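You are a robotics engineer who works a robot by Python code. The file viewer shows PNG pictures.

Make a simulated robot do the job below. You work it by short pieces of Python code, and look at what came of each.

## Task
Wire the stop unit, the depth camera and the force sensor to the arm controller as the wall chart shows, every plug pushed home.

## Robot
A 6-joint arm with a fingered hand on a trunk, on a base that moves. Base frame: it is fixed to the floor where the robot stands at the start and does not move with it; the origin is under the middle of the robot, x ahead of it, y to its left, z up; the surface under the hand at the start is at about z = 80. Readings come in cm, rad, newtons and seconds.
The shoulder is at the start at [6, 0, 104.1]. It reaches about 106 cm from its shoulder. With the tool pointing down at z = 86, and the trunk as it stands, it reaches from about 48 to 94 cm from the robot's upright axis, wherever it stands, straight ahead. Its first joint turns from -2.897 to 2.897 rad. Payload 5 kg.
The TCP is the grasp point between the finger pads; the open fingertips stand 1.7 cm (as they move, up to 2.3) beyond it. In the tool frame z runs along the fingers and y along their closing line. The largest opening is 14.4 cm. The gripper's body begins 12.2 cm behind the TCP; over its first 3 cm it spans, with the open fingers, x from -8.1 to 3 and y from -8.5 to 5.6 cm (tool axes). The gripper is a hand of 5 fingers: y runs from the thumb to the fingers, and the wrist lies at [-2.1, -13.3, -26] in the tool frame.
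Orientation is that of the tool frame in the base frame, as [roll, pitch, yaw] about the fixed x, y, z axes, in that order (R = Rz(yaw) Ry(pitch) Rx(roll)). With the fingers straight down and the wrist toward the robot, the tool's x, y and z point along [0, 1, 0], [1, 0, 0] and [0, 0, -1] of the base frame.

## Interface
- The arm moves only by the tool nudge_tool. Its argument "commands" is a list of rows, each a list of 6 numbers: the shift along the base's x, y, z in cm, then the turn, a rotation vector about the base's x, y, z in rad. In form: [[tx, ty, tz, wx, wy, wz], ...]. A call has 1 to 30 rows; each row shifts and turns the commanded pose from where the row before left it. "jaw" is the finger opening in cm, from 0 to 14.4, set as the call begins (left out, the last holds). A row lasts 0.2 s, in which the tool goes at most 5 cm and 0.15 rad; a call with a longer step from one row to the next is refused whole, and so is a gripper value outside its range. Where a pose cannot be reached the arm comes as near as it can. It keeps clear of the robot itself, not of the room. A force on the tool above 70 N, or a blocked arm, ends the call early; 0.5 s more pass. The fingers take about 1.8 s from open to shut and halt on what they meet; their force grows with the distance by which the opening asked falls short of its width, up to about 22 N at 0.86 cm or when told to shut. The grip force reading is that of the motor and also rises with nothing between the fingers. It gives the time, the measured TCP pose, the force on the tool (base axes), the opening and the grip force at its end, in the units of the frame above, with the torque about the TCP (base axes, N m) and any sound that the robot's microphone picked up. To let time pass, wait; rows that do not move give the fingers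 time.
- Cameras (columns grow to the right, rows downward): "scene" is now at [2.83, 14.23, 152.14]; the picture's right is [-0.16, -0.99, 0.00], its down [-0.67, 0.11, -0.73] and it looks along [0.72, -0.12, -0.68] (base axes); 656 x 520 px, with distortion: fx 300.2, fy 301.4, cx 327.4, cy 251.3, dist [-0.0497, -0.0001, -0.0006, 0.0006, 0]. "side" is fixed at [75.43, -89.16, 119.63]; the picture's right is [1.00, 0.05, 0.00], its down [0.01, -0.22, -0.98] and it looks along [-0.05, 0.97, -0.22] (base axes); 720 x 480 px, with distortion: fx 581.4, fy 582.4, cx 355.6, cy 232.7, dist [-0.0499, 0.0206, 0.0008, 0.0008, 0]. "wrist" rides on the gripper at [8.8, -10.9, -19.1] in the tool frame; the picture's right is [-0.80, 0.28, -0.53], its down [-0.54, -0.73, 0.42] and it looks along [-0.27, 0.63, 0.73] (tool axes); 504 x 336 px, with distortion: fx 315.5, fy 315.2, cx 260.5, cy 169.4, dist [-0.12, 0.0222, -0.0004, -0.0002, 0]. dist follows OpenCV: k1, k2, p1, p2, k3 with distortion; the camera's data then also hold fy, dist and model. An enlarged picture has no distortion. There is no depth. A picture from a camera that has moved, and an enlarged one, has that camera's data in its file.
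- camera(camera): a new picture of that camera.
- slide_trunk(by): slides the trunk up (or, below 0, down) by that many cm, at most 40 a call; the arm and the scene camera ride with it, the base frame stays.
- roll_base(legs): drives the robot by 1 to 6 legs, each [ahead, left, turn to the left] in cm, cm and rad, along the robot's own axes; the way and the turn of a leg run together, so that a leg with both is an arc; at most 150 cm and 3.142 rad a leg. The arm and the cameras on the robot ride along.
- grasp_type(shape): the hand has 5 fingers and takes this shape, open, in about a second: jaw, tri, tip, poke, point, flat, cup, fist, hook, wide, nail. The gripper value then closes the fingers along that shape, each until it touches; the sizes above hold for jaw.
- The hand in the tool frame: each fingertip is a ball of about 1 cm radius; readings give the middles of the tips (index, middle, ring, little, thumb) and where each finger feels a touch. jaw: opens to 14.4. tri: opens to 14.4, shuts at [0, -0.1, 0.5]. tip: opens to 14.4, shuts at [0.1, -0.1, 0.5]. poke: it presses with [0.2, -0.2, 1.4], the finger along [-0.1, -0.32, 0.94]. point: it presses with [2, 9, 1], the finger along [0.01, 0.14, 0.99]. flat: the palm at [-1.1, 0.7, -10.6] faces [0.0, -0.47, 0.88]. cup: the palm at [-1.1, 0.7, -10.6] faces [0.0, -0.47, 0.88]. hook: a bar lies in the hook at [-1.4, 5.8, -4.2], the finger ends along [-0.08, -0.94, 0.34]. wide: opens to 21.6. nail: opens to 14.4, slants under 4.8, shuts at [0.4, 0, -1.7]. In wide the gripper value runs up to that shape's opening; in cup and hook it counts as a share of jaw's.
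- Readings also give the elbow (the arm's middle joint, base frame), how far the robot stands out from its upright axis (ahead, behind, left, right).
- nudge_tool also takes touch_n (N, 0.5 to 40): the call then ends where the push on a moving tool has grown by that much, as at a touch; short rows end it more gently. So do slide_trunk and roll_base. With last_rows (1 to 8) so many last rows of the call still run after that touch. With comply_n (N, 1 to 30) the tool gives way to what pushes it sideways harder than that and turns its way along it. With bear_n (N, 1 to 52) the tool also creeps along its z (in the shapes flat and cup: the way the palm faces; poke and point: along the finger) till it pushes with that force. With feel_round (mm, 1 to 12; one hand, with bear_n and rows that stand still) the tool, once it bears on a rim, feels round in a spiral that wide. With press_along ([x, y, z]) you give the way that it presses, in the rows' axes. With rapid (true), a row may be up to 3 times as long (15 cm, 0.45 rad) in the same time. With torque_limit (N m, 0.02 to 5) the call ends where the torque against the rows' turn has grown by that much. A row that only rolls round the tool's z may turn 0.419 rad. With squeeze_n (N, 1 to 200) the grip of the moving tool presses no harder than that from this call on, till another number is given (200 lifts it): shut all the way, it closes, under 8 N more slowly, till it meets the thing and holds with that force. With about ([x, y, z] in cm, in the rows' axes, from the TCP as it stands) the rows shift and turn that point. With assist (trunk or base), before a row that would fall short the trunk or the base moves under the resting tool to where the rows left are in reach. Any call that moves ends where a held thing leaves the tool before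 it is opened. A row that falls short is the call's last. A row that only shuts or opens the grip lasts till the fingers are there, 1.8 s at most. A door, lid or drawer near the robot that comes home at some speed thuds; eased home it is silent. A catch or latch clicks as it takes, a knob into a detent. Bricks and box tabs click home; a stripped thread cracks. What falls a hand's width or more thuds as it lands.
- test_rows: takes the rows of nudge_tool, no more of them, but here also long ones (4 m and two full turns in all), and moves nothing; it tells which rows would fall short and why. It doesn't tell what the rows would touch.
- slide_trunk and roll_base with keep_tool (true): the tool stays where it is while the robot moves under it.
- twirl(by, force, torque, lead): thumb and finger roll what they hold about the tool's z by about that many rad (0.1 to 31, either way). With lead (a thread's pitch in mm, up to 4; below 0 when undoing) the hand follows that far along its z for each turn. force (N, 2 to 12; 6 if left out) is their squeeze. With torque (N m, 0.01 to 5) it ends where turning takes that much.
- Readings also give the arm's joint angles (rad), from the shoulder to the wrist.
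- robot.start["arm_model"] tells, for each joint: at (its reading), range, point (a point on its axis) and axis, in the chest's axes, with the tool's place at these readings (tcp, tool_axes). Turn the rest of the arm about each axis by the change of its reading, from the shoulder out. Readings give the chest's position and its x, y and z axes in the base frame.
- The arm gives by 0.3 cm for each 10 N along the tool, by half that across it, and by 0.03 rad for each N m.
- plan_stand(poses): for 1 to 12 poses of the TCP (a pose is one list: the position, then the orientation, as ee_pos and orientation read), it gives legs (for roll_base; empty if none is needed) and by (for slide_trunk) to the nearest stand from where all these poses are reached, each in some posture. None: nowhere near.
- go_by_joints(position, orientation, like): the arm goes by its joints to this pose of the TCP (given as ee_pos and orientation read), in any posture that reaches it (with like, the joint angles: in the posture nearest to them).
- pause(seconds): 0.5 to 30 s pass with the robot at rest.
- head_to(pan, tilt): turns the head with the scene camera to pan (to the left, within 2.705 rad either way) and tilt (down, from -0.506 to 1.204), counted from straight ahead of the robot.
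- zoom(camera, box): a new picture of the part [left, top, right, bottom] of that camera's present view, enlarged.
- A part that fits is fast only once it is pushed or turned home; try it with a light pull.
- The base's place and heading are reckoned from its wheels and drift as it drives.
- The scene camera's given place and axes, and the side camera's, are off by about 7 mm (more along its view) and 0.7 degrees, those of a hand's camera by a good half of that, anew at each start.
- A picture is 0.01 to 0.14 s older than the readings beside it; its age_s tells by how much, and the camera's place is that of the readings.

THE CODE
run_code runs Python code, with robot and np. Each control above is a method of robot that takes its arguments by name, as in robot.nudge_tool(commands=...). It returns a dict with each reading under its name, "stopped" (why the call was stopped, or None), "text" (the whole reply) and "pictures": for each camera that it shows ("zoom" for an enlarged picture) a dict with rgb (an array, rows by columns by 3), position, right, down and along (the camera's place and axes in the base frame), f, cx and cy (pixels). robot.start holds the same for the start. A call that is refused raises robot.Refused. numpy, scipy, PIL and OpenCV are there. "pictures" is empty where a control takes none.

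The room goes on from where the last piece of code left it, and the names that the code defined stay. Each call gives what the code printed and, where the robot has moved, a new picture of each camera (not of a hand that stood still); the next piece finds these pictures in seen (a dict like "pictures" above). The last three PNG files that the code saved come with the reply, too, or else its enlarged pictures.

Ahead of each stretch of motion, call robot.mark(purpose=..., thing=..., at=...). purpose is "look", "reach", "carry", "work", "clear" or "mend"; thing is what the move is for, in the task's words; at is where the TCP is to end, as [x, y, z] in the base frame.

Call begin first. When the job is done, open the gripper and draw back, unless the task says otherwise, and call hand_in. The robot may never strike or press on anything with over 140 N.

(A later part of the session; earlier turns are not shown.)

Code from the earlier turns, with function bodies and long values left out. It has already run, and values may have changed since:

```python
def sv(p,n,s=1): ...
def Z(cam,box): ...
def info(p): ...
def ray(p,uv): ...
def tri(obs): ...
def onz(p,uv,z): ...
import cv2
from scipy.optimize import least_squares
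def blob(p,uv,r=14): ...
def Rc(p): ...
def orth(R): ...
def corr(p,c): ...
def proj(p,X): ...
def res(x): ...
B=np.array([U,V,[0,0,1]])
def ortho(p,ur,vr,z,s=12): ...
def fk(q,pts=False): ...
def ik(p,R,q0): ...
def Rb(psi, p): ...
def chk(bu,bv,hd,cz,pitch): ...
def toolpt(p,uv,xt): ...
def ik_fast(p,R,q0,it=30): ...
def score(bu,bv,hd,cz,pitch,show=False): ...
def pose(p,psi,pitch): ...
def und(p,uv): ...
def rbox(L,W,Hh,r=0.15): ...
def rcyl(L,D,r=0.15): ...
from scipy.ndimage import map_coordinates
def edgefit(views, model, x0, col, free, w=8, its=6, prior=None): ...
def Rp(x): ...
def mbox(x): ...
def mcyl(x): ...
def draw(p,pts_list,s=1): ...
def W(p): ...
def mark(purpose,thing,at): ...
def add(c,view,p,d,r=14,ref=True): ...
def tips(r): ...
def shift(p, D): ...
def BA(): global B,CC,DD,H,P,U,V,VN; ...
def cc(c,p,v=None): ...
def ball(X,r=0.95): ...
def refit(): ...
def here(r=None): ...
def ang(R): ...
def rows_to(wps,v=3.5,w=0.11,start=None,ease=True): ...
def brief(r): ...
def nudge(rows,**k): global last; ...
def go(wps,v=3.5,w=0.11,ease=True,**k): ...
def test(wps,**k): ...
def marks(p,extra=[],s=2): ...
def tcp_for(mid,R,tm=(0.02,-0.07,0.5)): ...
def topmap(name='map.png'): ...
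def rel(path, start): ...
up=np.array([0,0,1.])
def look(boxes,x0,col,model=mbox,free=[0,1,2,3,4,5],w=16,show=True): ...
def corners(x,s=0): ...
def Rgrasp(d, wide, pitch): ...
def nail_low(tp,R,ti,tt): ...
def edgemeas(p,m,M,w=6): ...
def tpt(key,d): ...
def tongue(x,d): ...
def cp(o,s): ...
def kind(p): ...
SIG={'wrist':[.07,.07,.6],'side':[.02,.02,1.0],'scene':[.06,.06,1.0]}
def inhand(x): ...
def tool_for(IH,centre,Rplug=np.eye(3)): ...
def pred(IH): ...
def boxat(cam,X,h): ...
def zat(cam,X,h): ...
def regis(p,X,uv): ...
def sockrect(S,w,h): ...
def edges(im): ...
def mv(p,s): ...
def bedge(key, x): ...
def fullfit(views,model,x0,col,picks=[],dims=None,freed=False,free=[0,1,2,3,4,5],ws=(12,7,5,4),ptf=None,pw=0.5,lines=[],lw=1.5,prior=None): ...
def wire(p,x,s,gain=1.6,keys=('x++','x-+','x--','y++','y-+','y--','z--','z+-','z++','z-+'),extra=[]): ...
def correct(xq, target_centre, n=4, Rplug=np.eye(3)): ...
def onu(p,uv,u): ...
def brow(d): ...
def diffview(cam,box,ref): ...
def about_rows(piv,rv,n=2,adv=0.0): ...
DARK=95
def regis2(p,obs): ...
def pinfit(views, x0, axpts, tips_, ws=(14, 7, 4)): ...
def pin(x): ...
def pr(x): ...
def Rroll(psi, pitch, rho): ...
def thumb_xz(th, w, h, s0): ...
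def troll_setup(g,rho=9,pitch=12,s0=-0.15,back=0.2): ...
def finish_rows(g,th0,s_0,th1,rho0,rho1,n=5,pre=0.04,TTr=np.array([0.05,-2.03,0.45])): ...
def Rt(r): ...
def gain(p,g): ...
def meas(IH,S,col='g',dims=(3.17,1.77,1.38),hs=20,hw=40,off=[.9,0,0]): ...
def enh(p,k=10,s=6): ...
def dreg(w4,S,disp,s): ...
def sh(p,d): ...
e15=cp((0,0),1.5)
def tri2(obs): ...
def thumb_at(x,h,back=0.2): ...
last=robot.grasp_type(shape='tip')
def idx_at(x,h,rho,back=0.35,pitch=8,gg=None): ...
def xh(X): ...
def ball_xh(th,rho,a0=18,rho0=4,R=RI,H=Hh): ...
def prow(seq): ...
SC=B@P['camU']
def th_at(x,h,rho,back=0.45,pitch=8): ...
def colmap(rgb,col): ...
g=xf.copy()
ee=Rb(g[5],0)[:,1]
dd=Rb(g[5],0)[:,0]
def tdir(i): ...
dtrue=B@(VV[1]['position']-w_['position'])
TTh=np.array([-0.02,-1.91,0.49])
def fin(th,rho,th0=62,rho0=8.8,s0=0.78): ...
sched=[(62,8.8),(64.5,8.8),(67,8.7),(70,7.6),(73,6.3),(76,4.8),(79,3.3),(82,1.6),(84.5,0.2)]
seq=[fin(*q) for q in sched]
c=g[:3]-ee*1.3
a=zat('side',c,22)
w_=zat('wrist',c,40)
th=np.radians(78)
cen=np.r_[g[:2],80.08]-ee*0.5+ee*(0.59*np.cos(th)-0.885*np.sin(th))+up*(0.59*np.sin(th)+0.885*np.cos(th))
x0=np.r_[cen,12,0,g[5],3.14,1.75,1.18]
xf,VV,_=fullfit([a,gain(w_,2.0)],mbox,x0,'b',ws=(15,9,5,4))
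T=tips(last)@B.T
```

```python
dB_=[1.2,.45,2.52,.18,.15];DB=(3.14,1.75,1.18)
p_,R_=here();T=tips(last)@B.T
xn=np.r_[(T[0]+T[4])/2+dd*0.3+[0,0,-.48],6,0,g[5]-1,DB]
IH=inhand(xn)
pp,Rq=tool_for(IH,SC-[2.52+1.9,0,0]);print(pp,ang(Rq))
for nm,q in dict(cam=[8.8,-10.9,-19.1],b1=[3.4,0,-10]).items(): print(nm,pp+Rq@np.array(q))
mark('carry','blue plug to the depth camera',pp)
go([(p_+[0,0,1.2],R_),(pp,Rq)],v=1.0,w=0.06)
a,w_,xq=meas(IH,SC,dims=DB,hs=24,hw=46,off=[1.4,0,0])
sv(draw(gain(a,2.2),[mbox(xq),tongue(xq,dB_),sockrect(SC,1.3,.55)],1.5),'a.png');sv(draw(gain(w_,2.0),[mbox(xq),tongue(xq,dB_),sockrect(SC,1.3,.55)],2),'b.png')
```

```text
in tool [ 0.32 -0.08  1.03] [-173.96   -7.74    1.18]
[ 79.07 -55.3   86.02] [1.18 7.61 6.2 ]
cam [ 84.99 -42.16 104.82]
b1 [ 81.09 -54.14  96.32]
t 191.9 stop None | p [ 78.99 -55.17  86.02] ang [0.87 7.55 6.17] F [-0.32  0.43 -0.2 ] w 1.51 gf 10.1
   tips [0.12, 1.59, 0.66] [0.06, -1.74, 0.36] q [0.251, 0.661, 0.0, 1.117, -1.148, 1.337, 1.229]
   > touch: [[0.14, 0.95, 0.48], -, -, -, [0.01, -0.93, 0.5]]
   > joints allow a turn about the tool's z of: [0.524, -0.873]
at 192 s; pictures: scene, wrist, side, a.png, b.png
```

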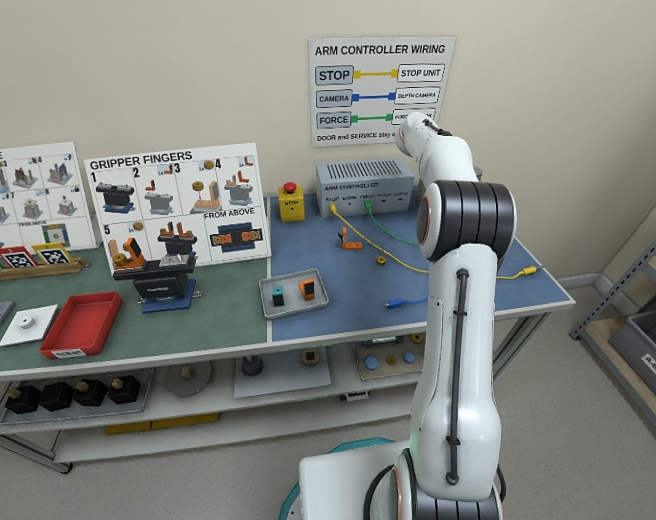

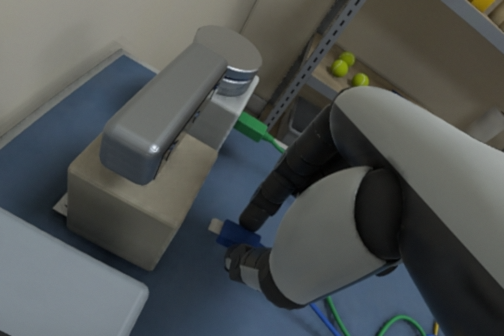

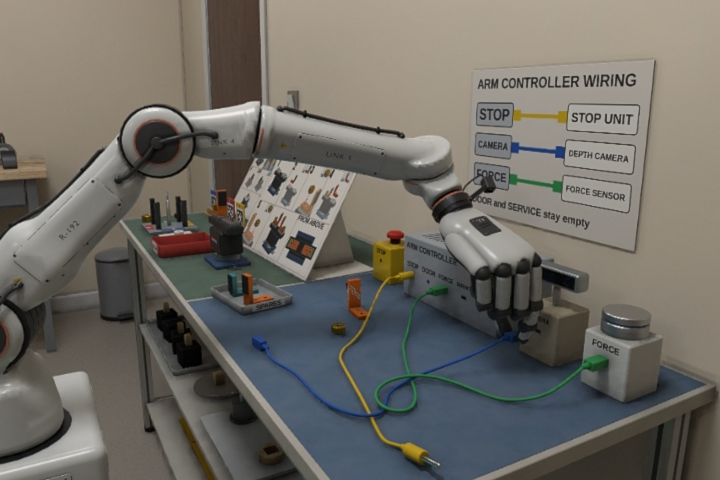

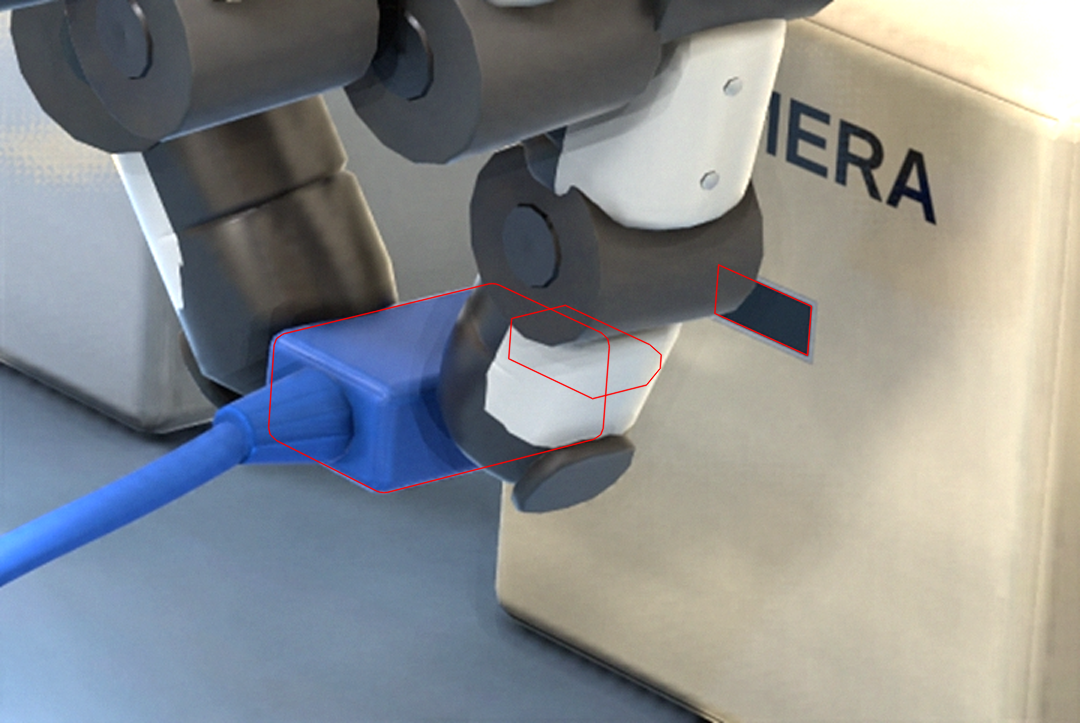

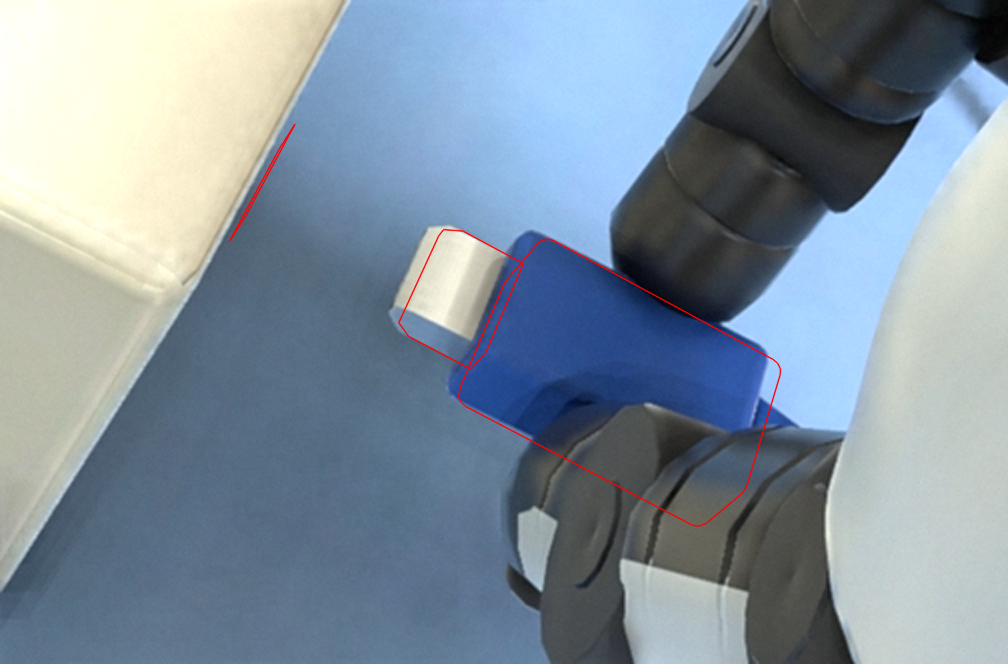

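```python
def edgeoff(p,A,Bp,w=14,n=25,chan=lambda f:f[...,0]-f[...,2]*0.5):
    m=chan(cv2.GaussianBlur(p['rgb'].astype(np.float32),(0,0),0.7));out=[]
    qa,qb=proj(p,W(np.array(A,float))),proj(p,W(np.array(Bp,float)));t=(qb-qa)/np.linalg.norm(qb-qa);nn=np.array([t[1],-t[0]])
    for s in np.linspace(0,1,n):
        X=np.array(A)*(1-s)+np.array(Bp)*s;q=proj(p,W(X));ts=np.arange(-w,w+.01,.25);pts=q+ts[:,None]*nn
        if pts.min()<1 or pts[:,0].max()>m.shape[1]-2 or pts[:,1].max()>m.shape[0]-2: continue
        v=map_coordinates(m,[pts[:,1],pts[:,0]],order=1);gr=np.abs(np.gradient(v));k=np.argmax(gr)
        out.append((X,q+ts[k]*nn,ts[k]))
    return out,nn
def ureg(p,lines,**k):
    obs=[]
    for A,Bp in lines:
        o,nn=edgeoff(p,A,Bp,**k);print(np.round([q[2] for q in o],1));obs+=[(X,q,nn) for X,q,_ in o]
    s=least_squares(lambda s:[(proj(sh(p,s[0]*B[0]),W(X))-q)@nn for X,q,nn in obs],[0.],loss='soft_l1').x[0];print('u shift',s);return s*B[0]
w2=zat('wrist',SC+[-.5,0,1],70)
dpos=ureg(w2,[([83.95,-52.6,87.8],[83.95,-58,87.8]),([83.95,-52.1,87.3],[83.95,-52.1,80.6])])
sv(gain(w2,1.5),'c.png',2)
SIG['wrist']=[.03,.08,.08]
xf,VV,_=fullfit([gain(a,1.8),gain(sh(w_,dpos),2.0)],mbox,xq+[.1,0,.05,0,0,0,0,0,0],'b',ws=(12,7,5,4))
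sv(wire(VV[0],xf,1.5,1.2,extra=[tongue(xf,dB_),sockrect(SC,1.3,.55)]),'a.png');sv(wire(VV[1],xf,2,1.0,extra=[tongue(xf,dB_),sockrect(SC,1.3,.55)]),'b.png')
```

```text
[6.8 6.8 6.8 6.5 6.5 6.5 6.5 6.8 6.2 6.2 6.2 6.2 6.2 6.2 6.2 6.  6.  6.  6.  6.  6.  6.  6.  6.  5.8]
[-7.2 -7.  -7.  -7.  -6.8 -6.8 -6.8 -6.8 -6.8 -6.5 -6.5 -6.5 -6.2 -6.2 -6.2 -6.  -6.  -6.  -6.  -5.8 -5.8 -5.8 -5.8 -6.  -5.5]
u shift -0.19104794164365282
fit [ 79.36 -55.21  85.05  -0.29   1.96   0.41   3.14   1.75   1.18] sd [0.04 0.05 0.03 1.09 0.4  0.38] 
 shift [ 0.    0.    0.89  0.01  0.03 -0.51] n [71, 86] med 0.26
at 192 s; pictures: c.png, a.png, b.png
```

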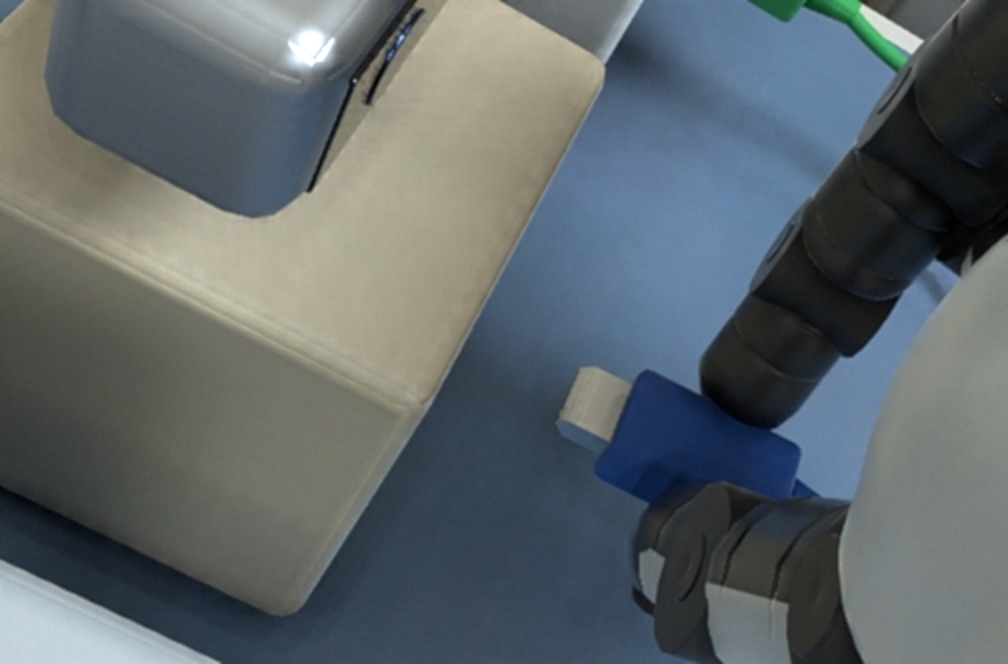

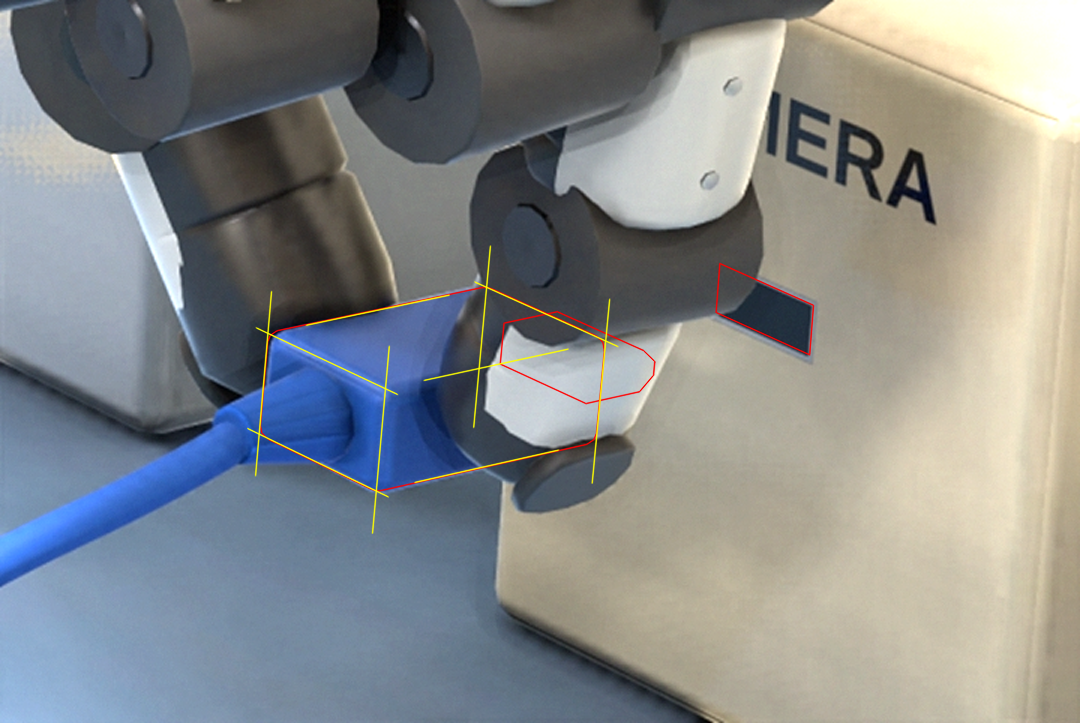

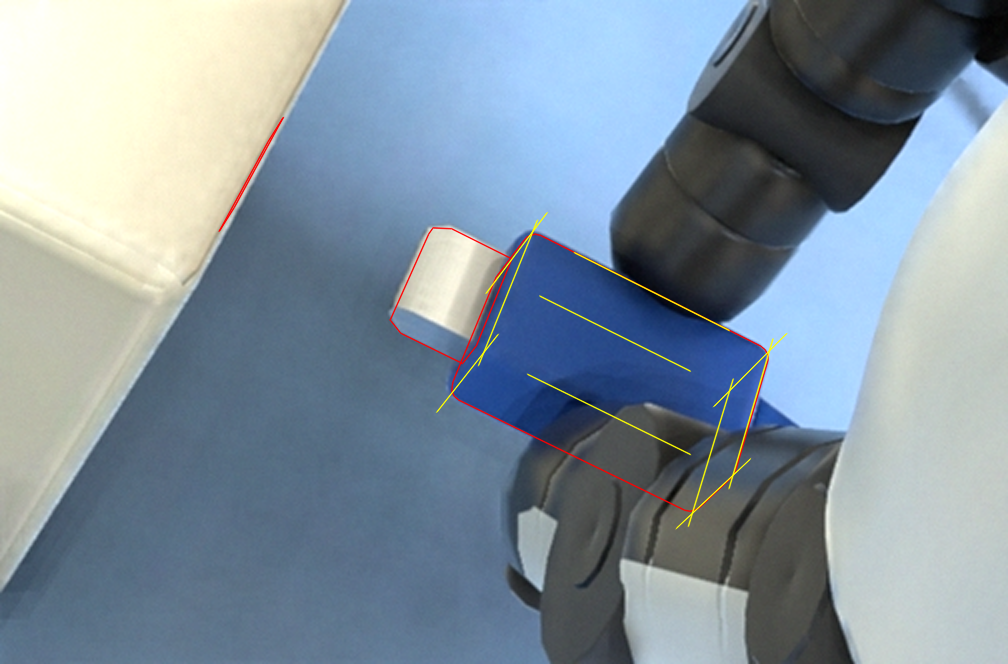

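```python
a5=zat('side',xf[:3]+[-.9,0,0],11);w5=sh(zat('wrist',xf[:3]+[.5,0,0],28),dpos)
sv(gain(a5,2.2),'a.png',1.5);sv(gain(w5,2.3),'b.png',2.2)
print(DARK)
```

```text
95
at 192 s; pictures: a.png, b.png
```

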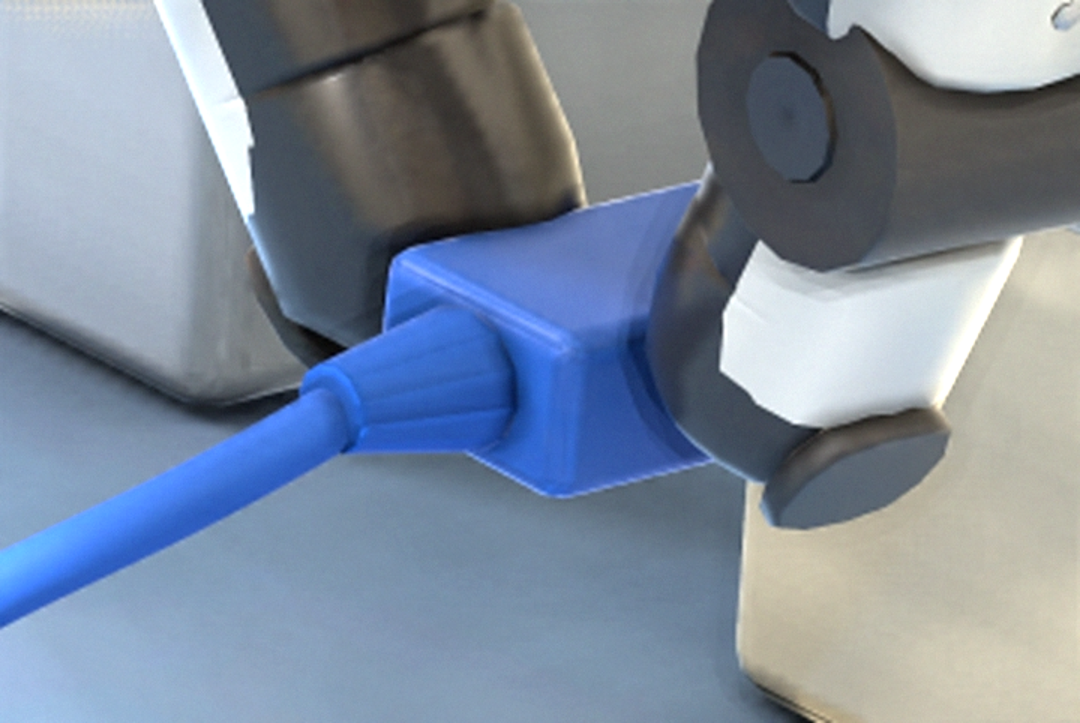

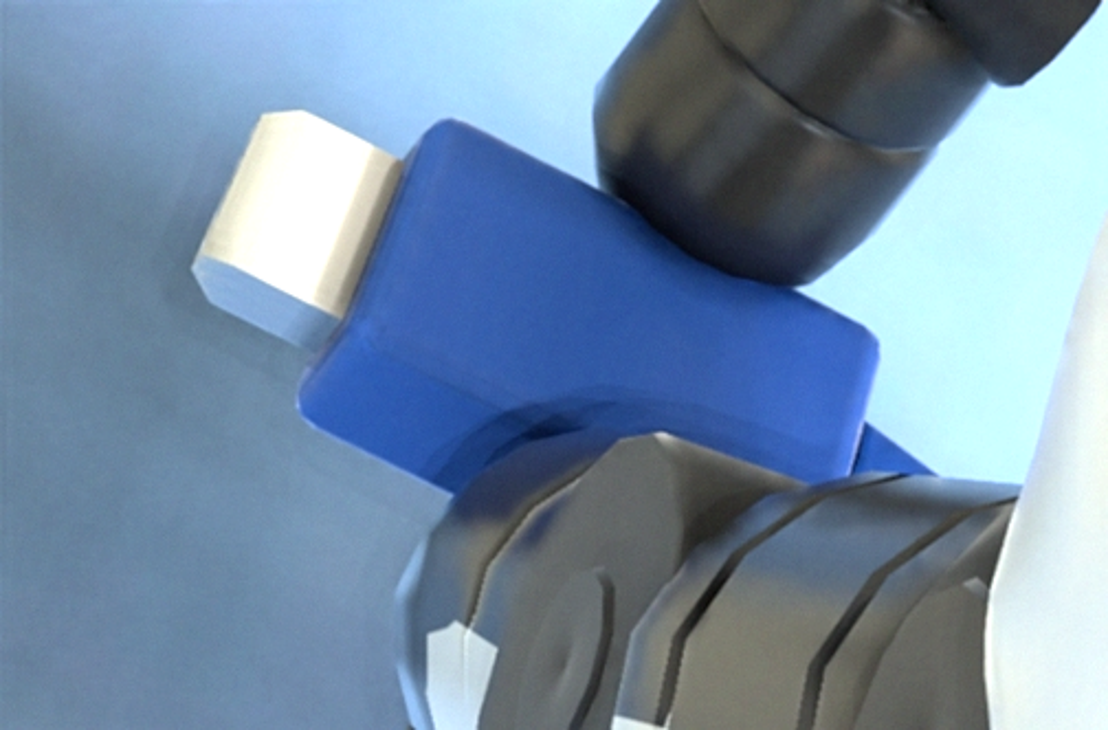

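```python
e22=cp((0,0),2.2)
picks=[(1,'sru',e22(304,110)),(1,'tru',e22(263,113)),(1,'slu',e22(238,268)),(1,'tlu',e22(203,254)),(1,'tld',e22(191,268)),(1,'sld',e22(209,302))]
lines=[(0,'y-+',e15(420,265),e15(555,337)),(0,'z--',e15(563,365),e15(555,480))]
xf2,VV,dB2=fullfit([gain(a5,1.8),gain(w5,2.0)],mbox,xf,'b',picks=picks,dims=dB_,freed=True,lines=lines,lw=0.7,free=[0,1,2,3,4,5,6,7,8],ws=(12,8,6))
sv(wire(VV[0],xf2,1.5,1.2,extra=[tongue(xf2,dB2)]),'a.png');sv(wire(VV[1],xf2,2.2,1.0,extra=[tongue(xf2,dB2)]),'b.png')
print('tip',xf2[:3]+Rp(xf2)[:,0]*dB2[2]-SC);IH3=inhand(xf2)
```

```text
fit [ 79.35 -55.2   85.03   1.7    1.3    0.45   3.11   1.79   1.12] sd [0.04 0.04 0.03 0.72 0.22 0.19 0.04 0.02 0.02] 
 shift [ 0.    0.    0.53  0.01  0.06 -0.27] n [115, 138] med 0.28 [1.13 0.53 2.55 0.2  0.18]
tip [-2.04  0.14 -0.07]
in tool [ 0.23 -0.07  1.02] [-172.16   -8.88    0.28]
at 192 s; pictures: a.png, b.png
```

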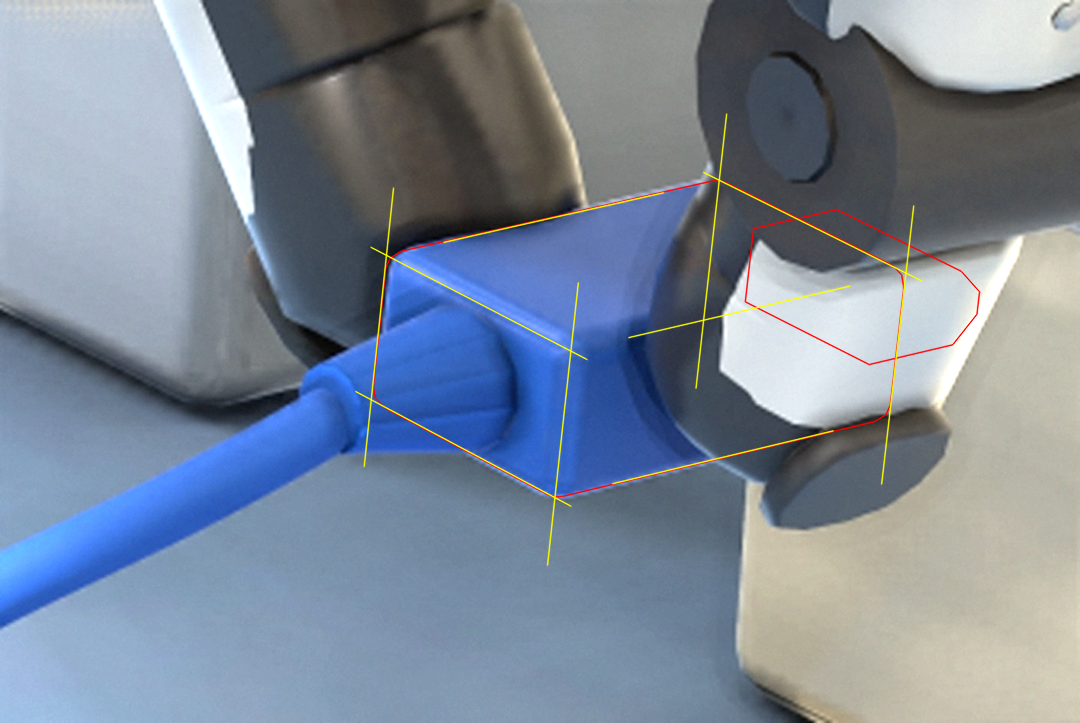

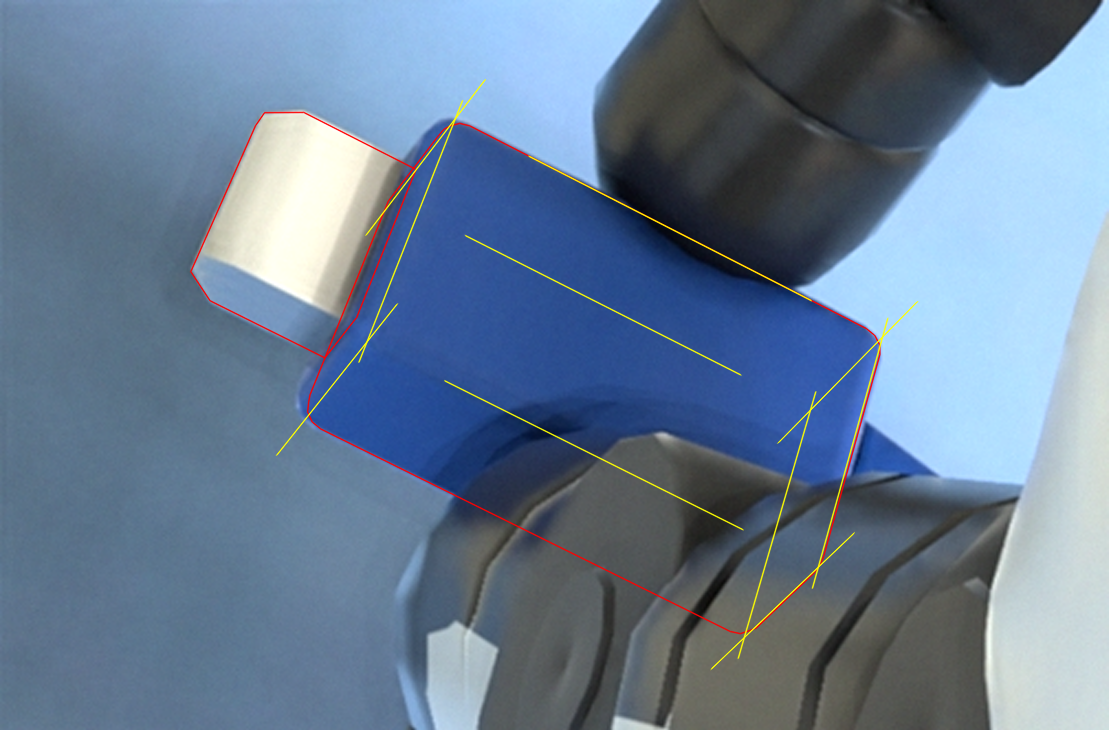

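```python
dB_=[1.15,.5,2.55,.2,.18]
xm=xf2.copy();xm[3]=1.0;xm[4]=1.2
nudge(correct(xm,SC-[3.0,0,0],n=4))
def measB(IH,S,edges,hs=14,hw=34):
    xp=pred(IH);xq=np.r_[xp,3.14,1.78,1.14]
    a=zat('side',xp[:3]+[.3,0,0],hs);w=zat('wrist',xp[:3]+[.6,0,0],hw);w2=zat('wrist',S+[-.5,0,1],70)
    dp=ureg(w2,edges,w=16)
    xf,VV,_=fullfit([gain(a,1.8),gain(sh(w,dp),2.0)],mbox,xq,'b',ws=(22,12,8,6),prior=lambda x:(x[3:6]-xq[3:6])/[1.,.7,1.5]);print(xq)
    sv(wire(VV[0],xf,1.5,1.2,extra=[tongue(xf,dB_),sockrect(S,1.3,.55)]),'a.png');sv(wire(VV[1],xf,2,1.0,extra=[tongue(xf,dB_),sockrect(S,1.3,.55)]),'b.png')
    print('tip',xf[:3]+Rp(xf)[:,0]*dB_[2]-S);return xf,VV
EC=[([83.95,-52.6,87.8],[83.95,-58,87.8])]
xf,VV=measB(IH3,SC,EC)
```

```text
t 192.9 stop None | p [ 80.61 -55.28  85.99] ang [0.7  8.66 6.83] F [0.09 0.53 0.1 ] w 1.51 gf 9.8
   tips [0.12, 1.59, 0.66] [0.06, -1.74, 0.36] q [0.246, 0.7, 0.0, 1.063, -1.157, 1.34, 1.236]
   > touch: [[0.07, 0.92, 0.59], -, -, -, [-0.02, -0.98, 0.48]]
   > joints allow a turn about the tool's z of: [0.349, -0.873]
[ 8.2  8.   8.   8.   8.   8.   7.8  8.   7.8  7.5  7.5  7.5  7.2  7.5  7.2  7.2  7.2 10.   9.8  7.2  7.   7.   7.2  7.2  6.8]
u shift -0.23410094273178883
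fit [ 81.02 -55.29  85.06   0.33   0.37   0.68   3.14   1.78   1.14] sd [0.04 0.04 0.03 0.52 0.2  0.21] 
 shift [-0.    0.01  0.87  0.   -0.11 -0.3 ] n [124, 121] med 0.24 
[ 80.99 -55.32  85.01   1.05   0.19   0.4    3.14   1.78   1.14]
tip [-0.37  0.06 -0.  ]
at 193 s; pictures: scene, wrist, side, a.png, b.png
```

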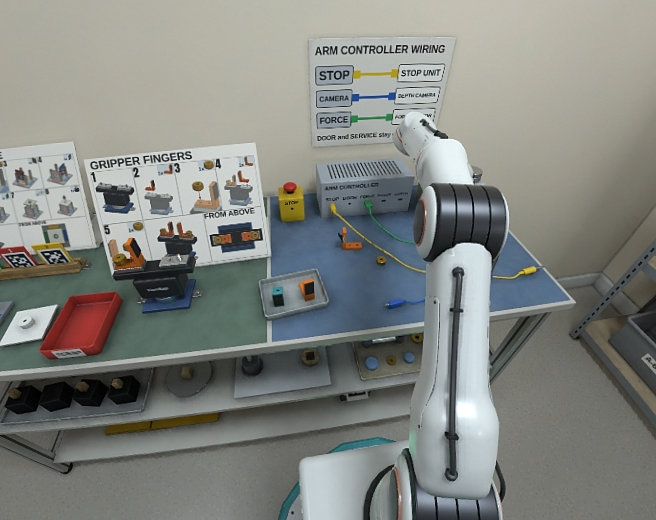

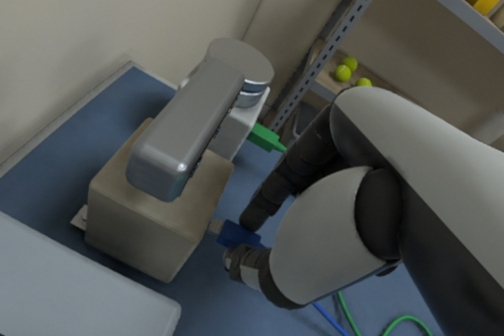

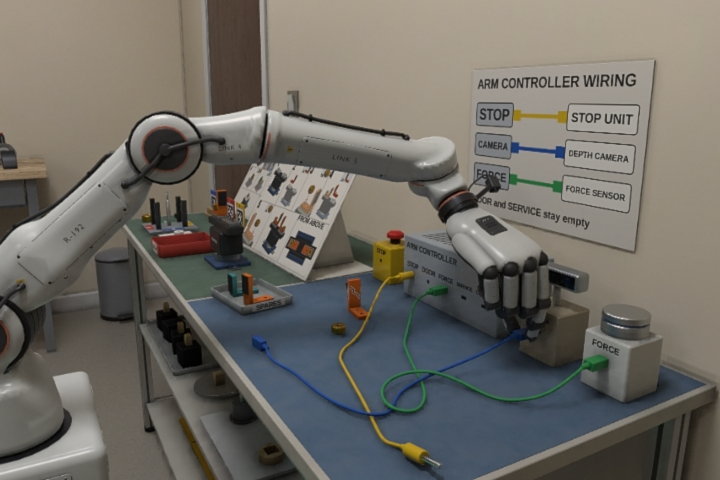

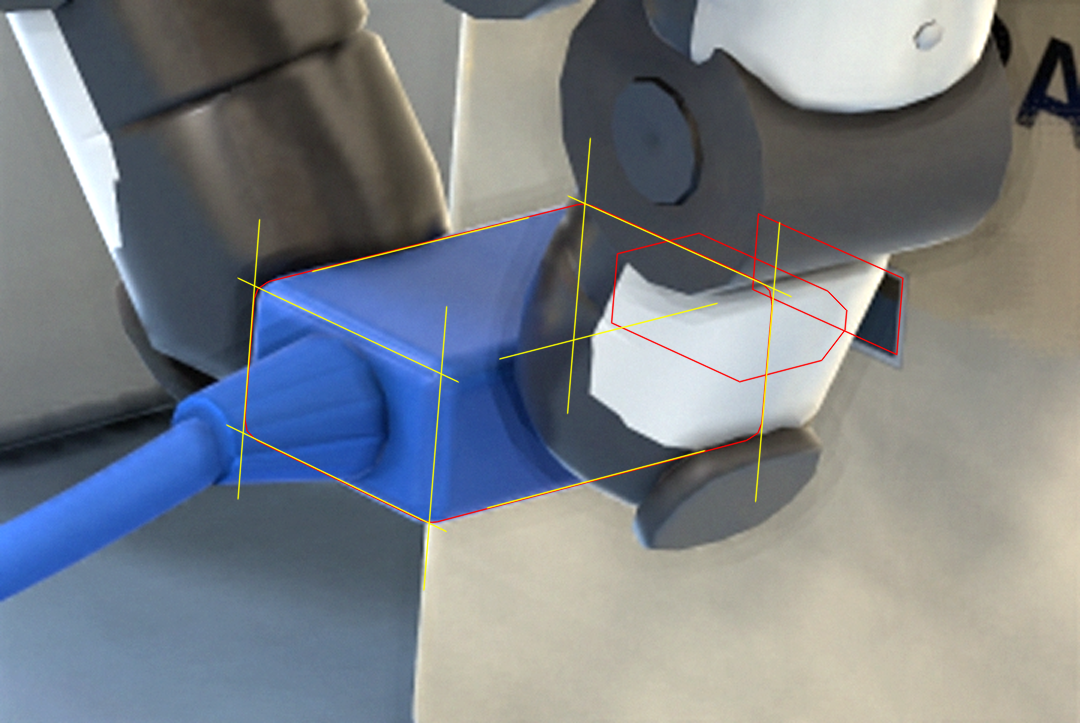

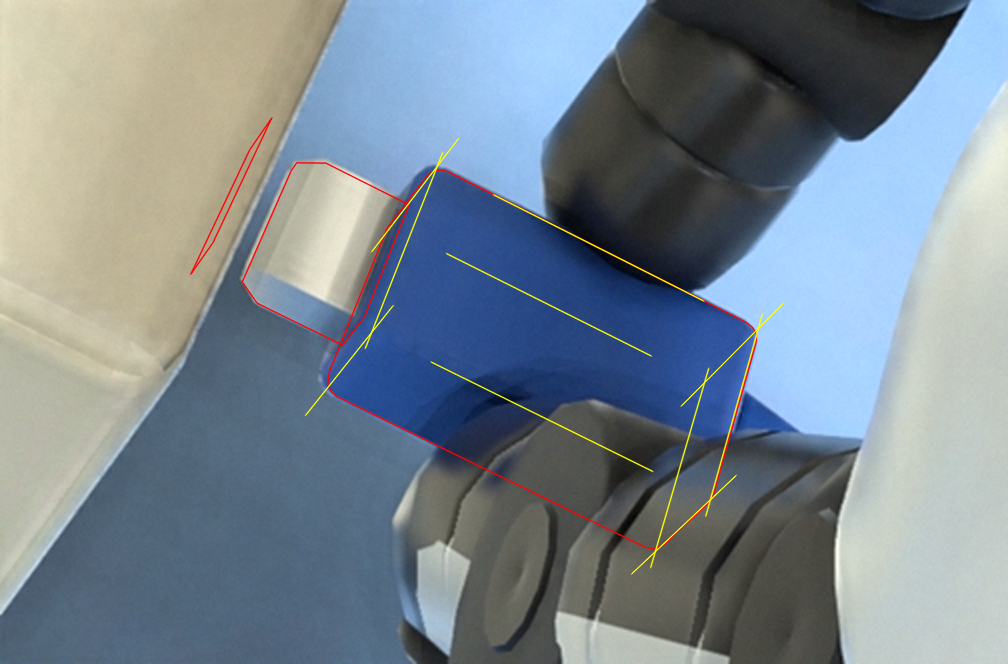

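```python
IH3=inhand(xf)
mark('work','blue plug into the depth camera',here()[0]+[1.35,0,0])
nudge([brow((.08,-.04,0))]+[brow((.1,0,0))]*13,touch_n=3.5)
EC=[([83.95,-52.6,88.1],[83.95,-58,88.1])]
xf,VV=measB(IH3,SC,EC)
```

```text
in tool [ 0.27 -0.09  0.98] [-172.84   -9.03   -0.02]
t 195.6 stop stopped in row 11: the force on the tool changed by as much as was asked; the commanded pose now lies on the row's line, as far along as the tool got | p [ 81.38 -55.42  86.03] ang [0.7  8.66 6.83] F [-2.26  1.29 -0.5 ] w 1.52 gf 10.0
   tips [0.12, 1.59, 0.66] [0.06, -1.74, 0.36] q [0.244, 0.728, 0.0, 1.012, -1.159, 1.36, 1.215]
   > touch: [[0.13, 0.9, 0.51], -, -, -, [-0.04, -0.9, 0.57]]
   > joints allow a turn about the tool's z of: [0.349, -0.873]
   > stopped in row 11: the force on the tool changed by as much as was asked; the commanded pose now lies on the row's line, as far along as the tool got
[ 5.   4.8 -4.  -3.8 -3.5 -3.5 -2.8 -2.8  4.8  6.2  6.5  6.2  4.   6.5  6.5  3.8  6.2  6.8  6.5  6.5  6.5  6.5  6.5  3.8  3.8]
u shift -0.15114207008119993
fit [ 81.64 -55.45  85.18   0.3    2.73   1.6    3.14   1.78   1.14] sd [0.04 0.04 0.03 0.48 0.18 0.21] 
 shift [-0.    0.01  0.75  0.   -0.03 -0.33] n [125, 120] med 0.23 
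[ 81.79 -55.43  85.1    0.33   0.37   0.68   3.14   1.78   1.14]
tip [ 0.24 -0.06  0.01]
at 196 s; pictures: scene, wrist, side, a.png, b.png
```

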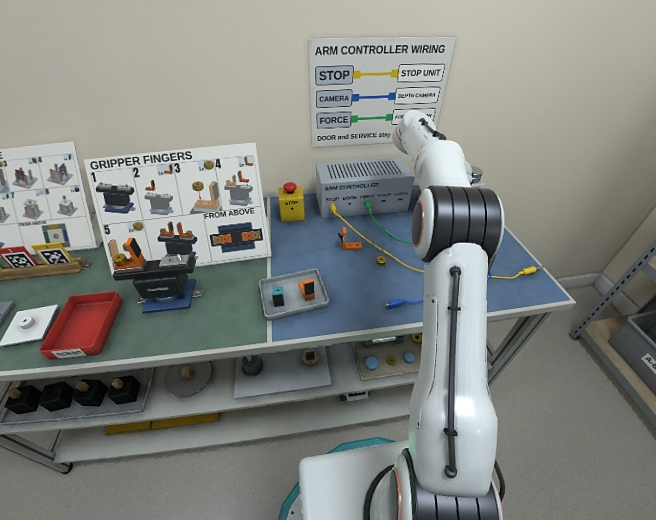

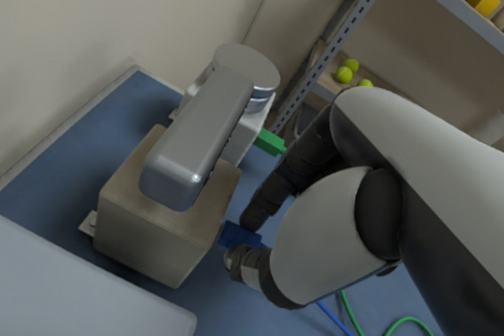

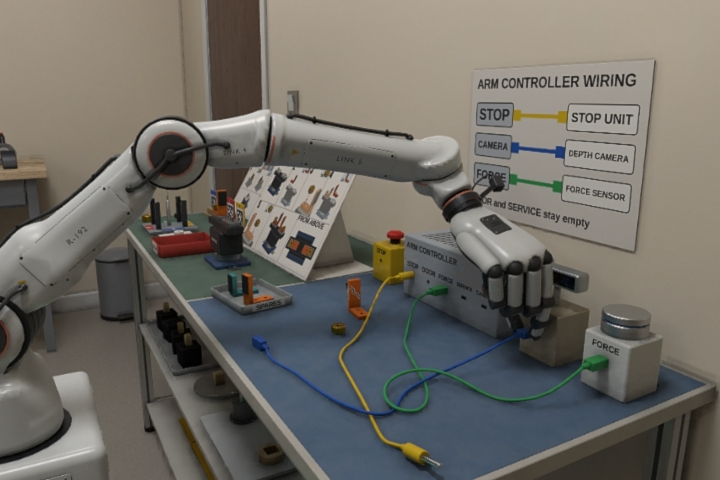

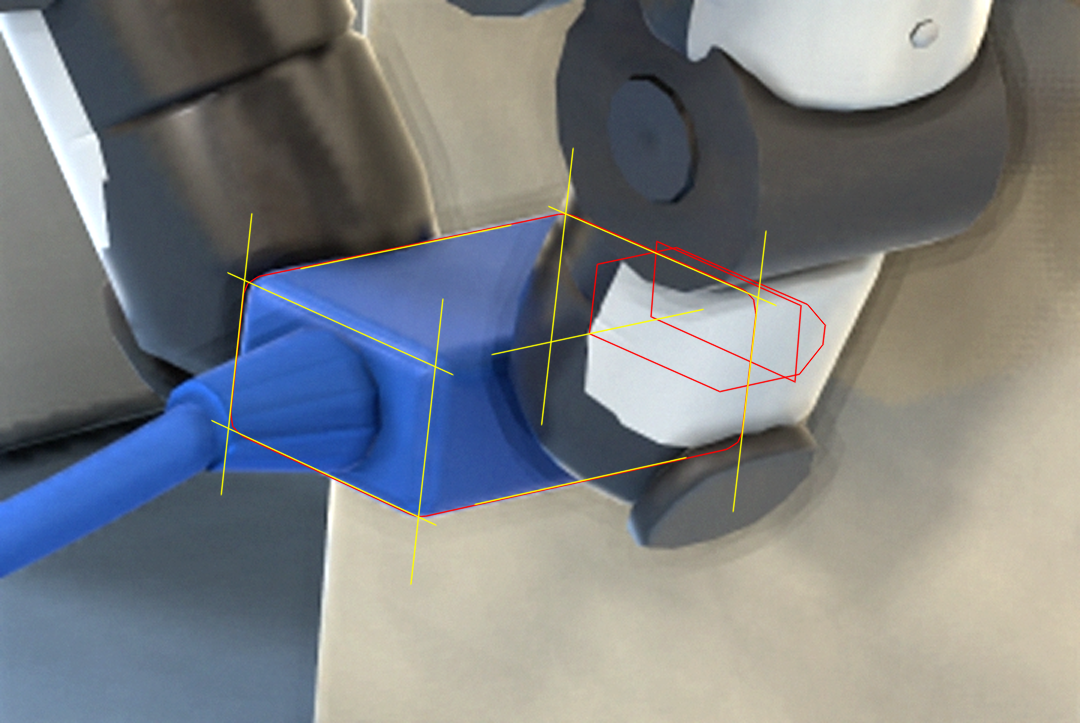

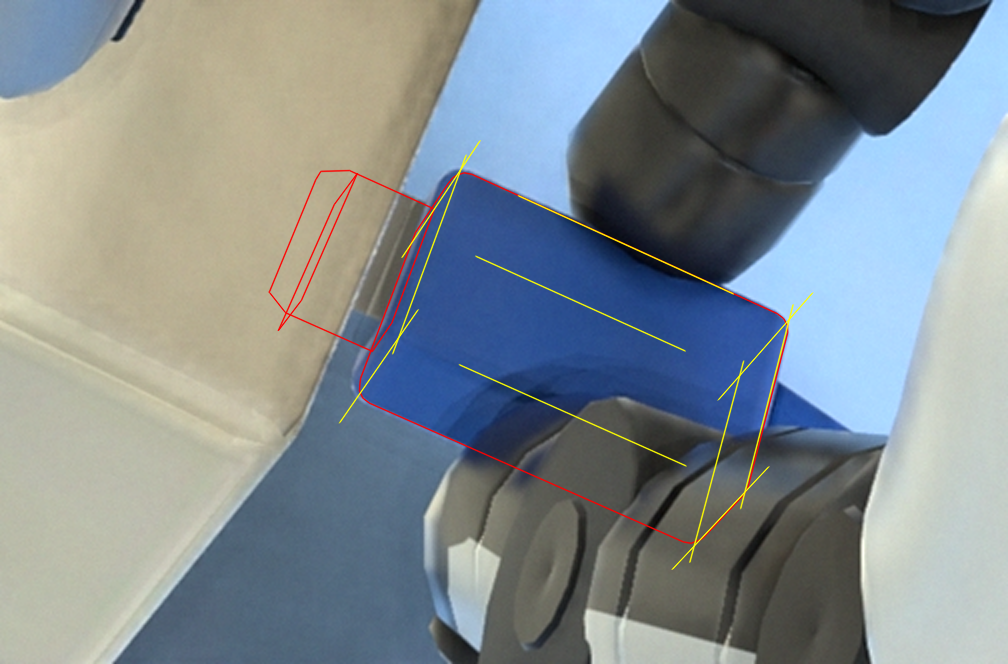

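```python
def chanBR(f): return (f[...,2]-f[...,0])/(f.sum(2)+30)
def ureg(p,lines,**k):
    obs=[]
    for A,Bp in lines:
        o,nn=edgeoff(p,A,Bp,chan=chanBR,**k);print(np.round([q[2] for q in o],1));obs+=[(X,q,nn) for X,q,_ in o]
    s=least_squares(lambda s:[(proj(sh(p,s[0]*B[0]),W(X))-q)@nn for X,q,nn in obs],[0.],loss='cauchy',f_scale=1.5).x[0];print('u shift',s);return s*B[0]
EC=[([83.95,-56.2,88.1],[83.95,-58.3,88.1]),([83.95,-52.3,88.1],[83.95,-53.3,88.1])]
xf,VV=measB(inhand(xf),SC,EC)
print(last['moment'],B@np.array(last['moment']))
# box top height from the side view
s_=zat('side',SC+[2,-2,1.5],26)
pts=[W(np.array([83.95,-58.3,z]))[None] for z in (87.5,88,88.5,89)]
sv(draw(gain(s_,1.5),pts,1.5),'c.png')
```

```text
in tool [ 0.12 -0.06  0.88] [-172.68  -11.26   -1.24]
[6.  6.  5.8 6.  5.8 5.8 6.  5.8 5.8 5.8 5.8 5.8 5.8 5.8 5.8 5.5 5.8 5.8 5.8 5.8 5.5 5.8 5.5 5.8 5.5]
[ 4.5  4.8  4.8  4.8  4.8  4.8  4.8  4.8 -2.8 -2.8 -2.8 -3.2 -3.2 -3.8 -3.8 -4.  -4.  -4.5 -4.  -4.2 -4.2 -4.  -4.2 -4.  -4. ]
u shift -0.1719924607249407
fit [ 81.62 -55.46  85.18   0.43   2.83   1.58   3.14   1.78   1.14] sd [0.04 0.04 0.03 0.47 0.17 0.21] 
 shift [-0.    0.01  0.81  0.   -0.05 -0.35] n [129, 119] med 0.22 
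[ 81.64 -55.45  85.18   0.3    2.73   1.6    3.14   1.78   1.14]
tip [ 0.23 -0.08  0.01]
[-0.01, 0.01, -0.01] [-0.    0.01 -0.01]
at 196 s; pictures: a.png, b.png, c.png
```

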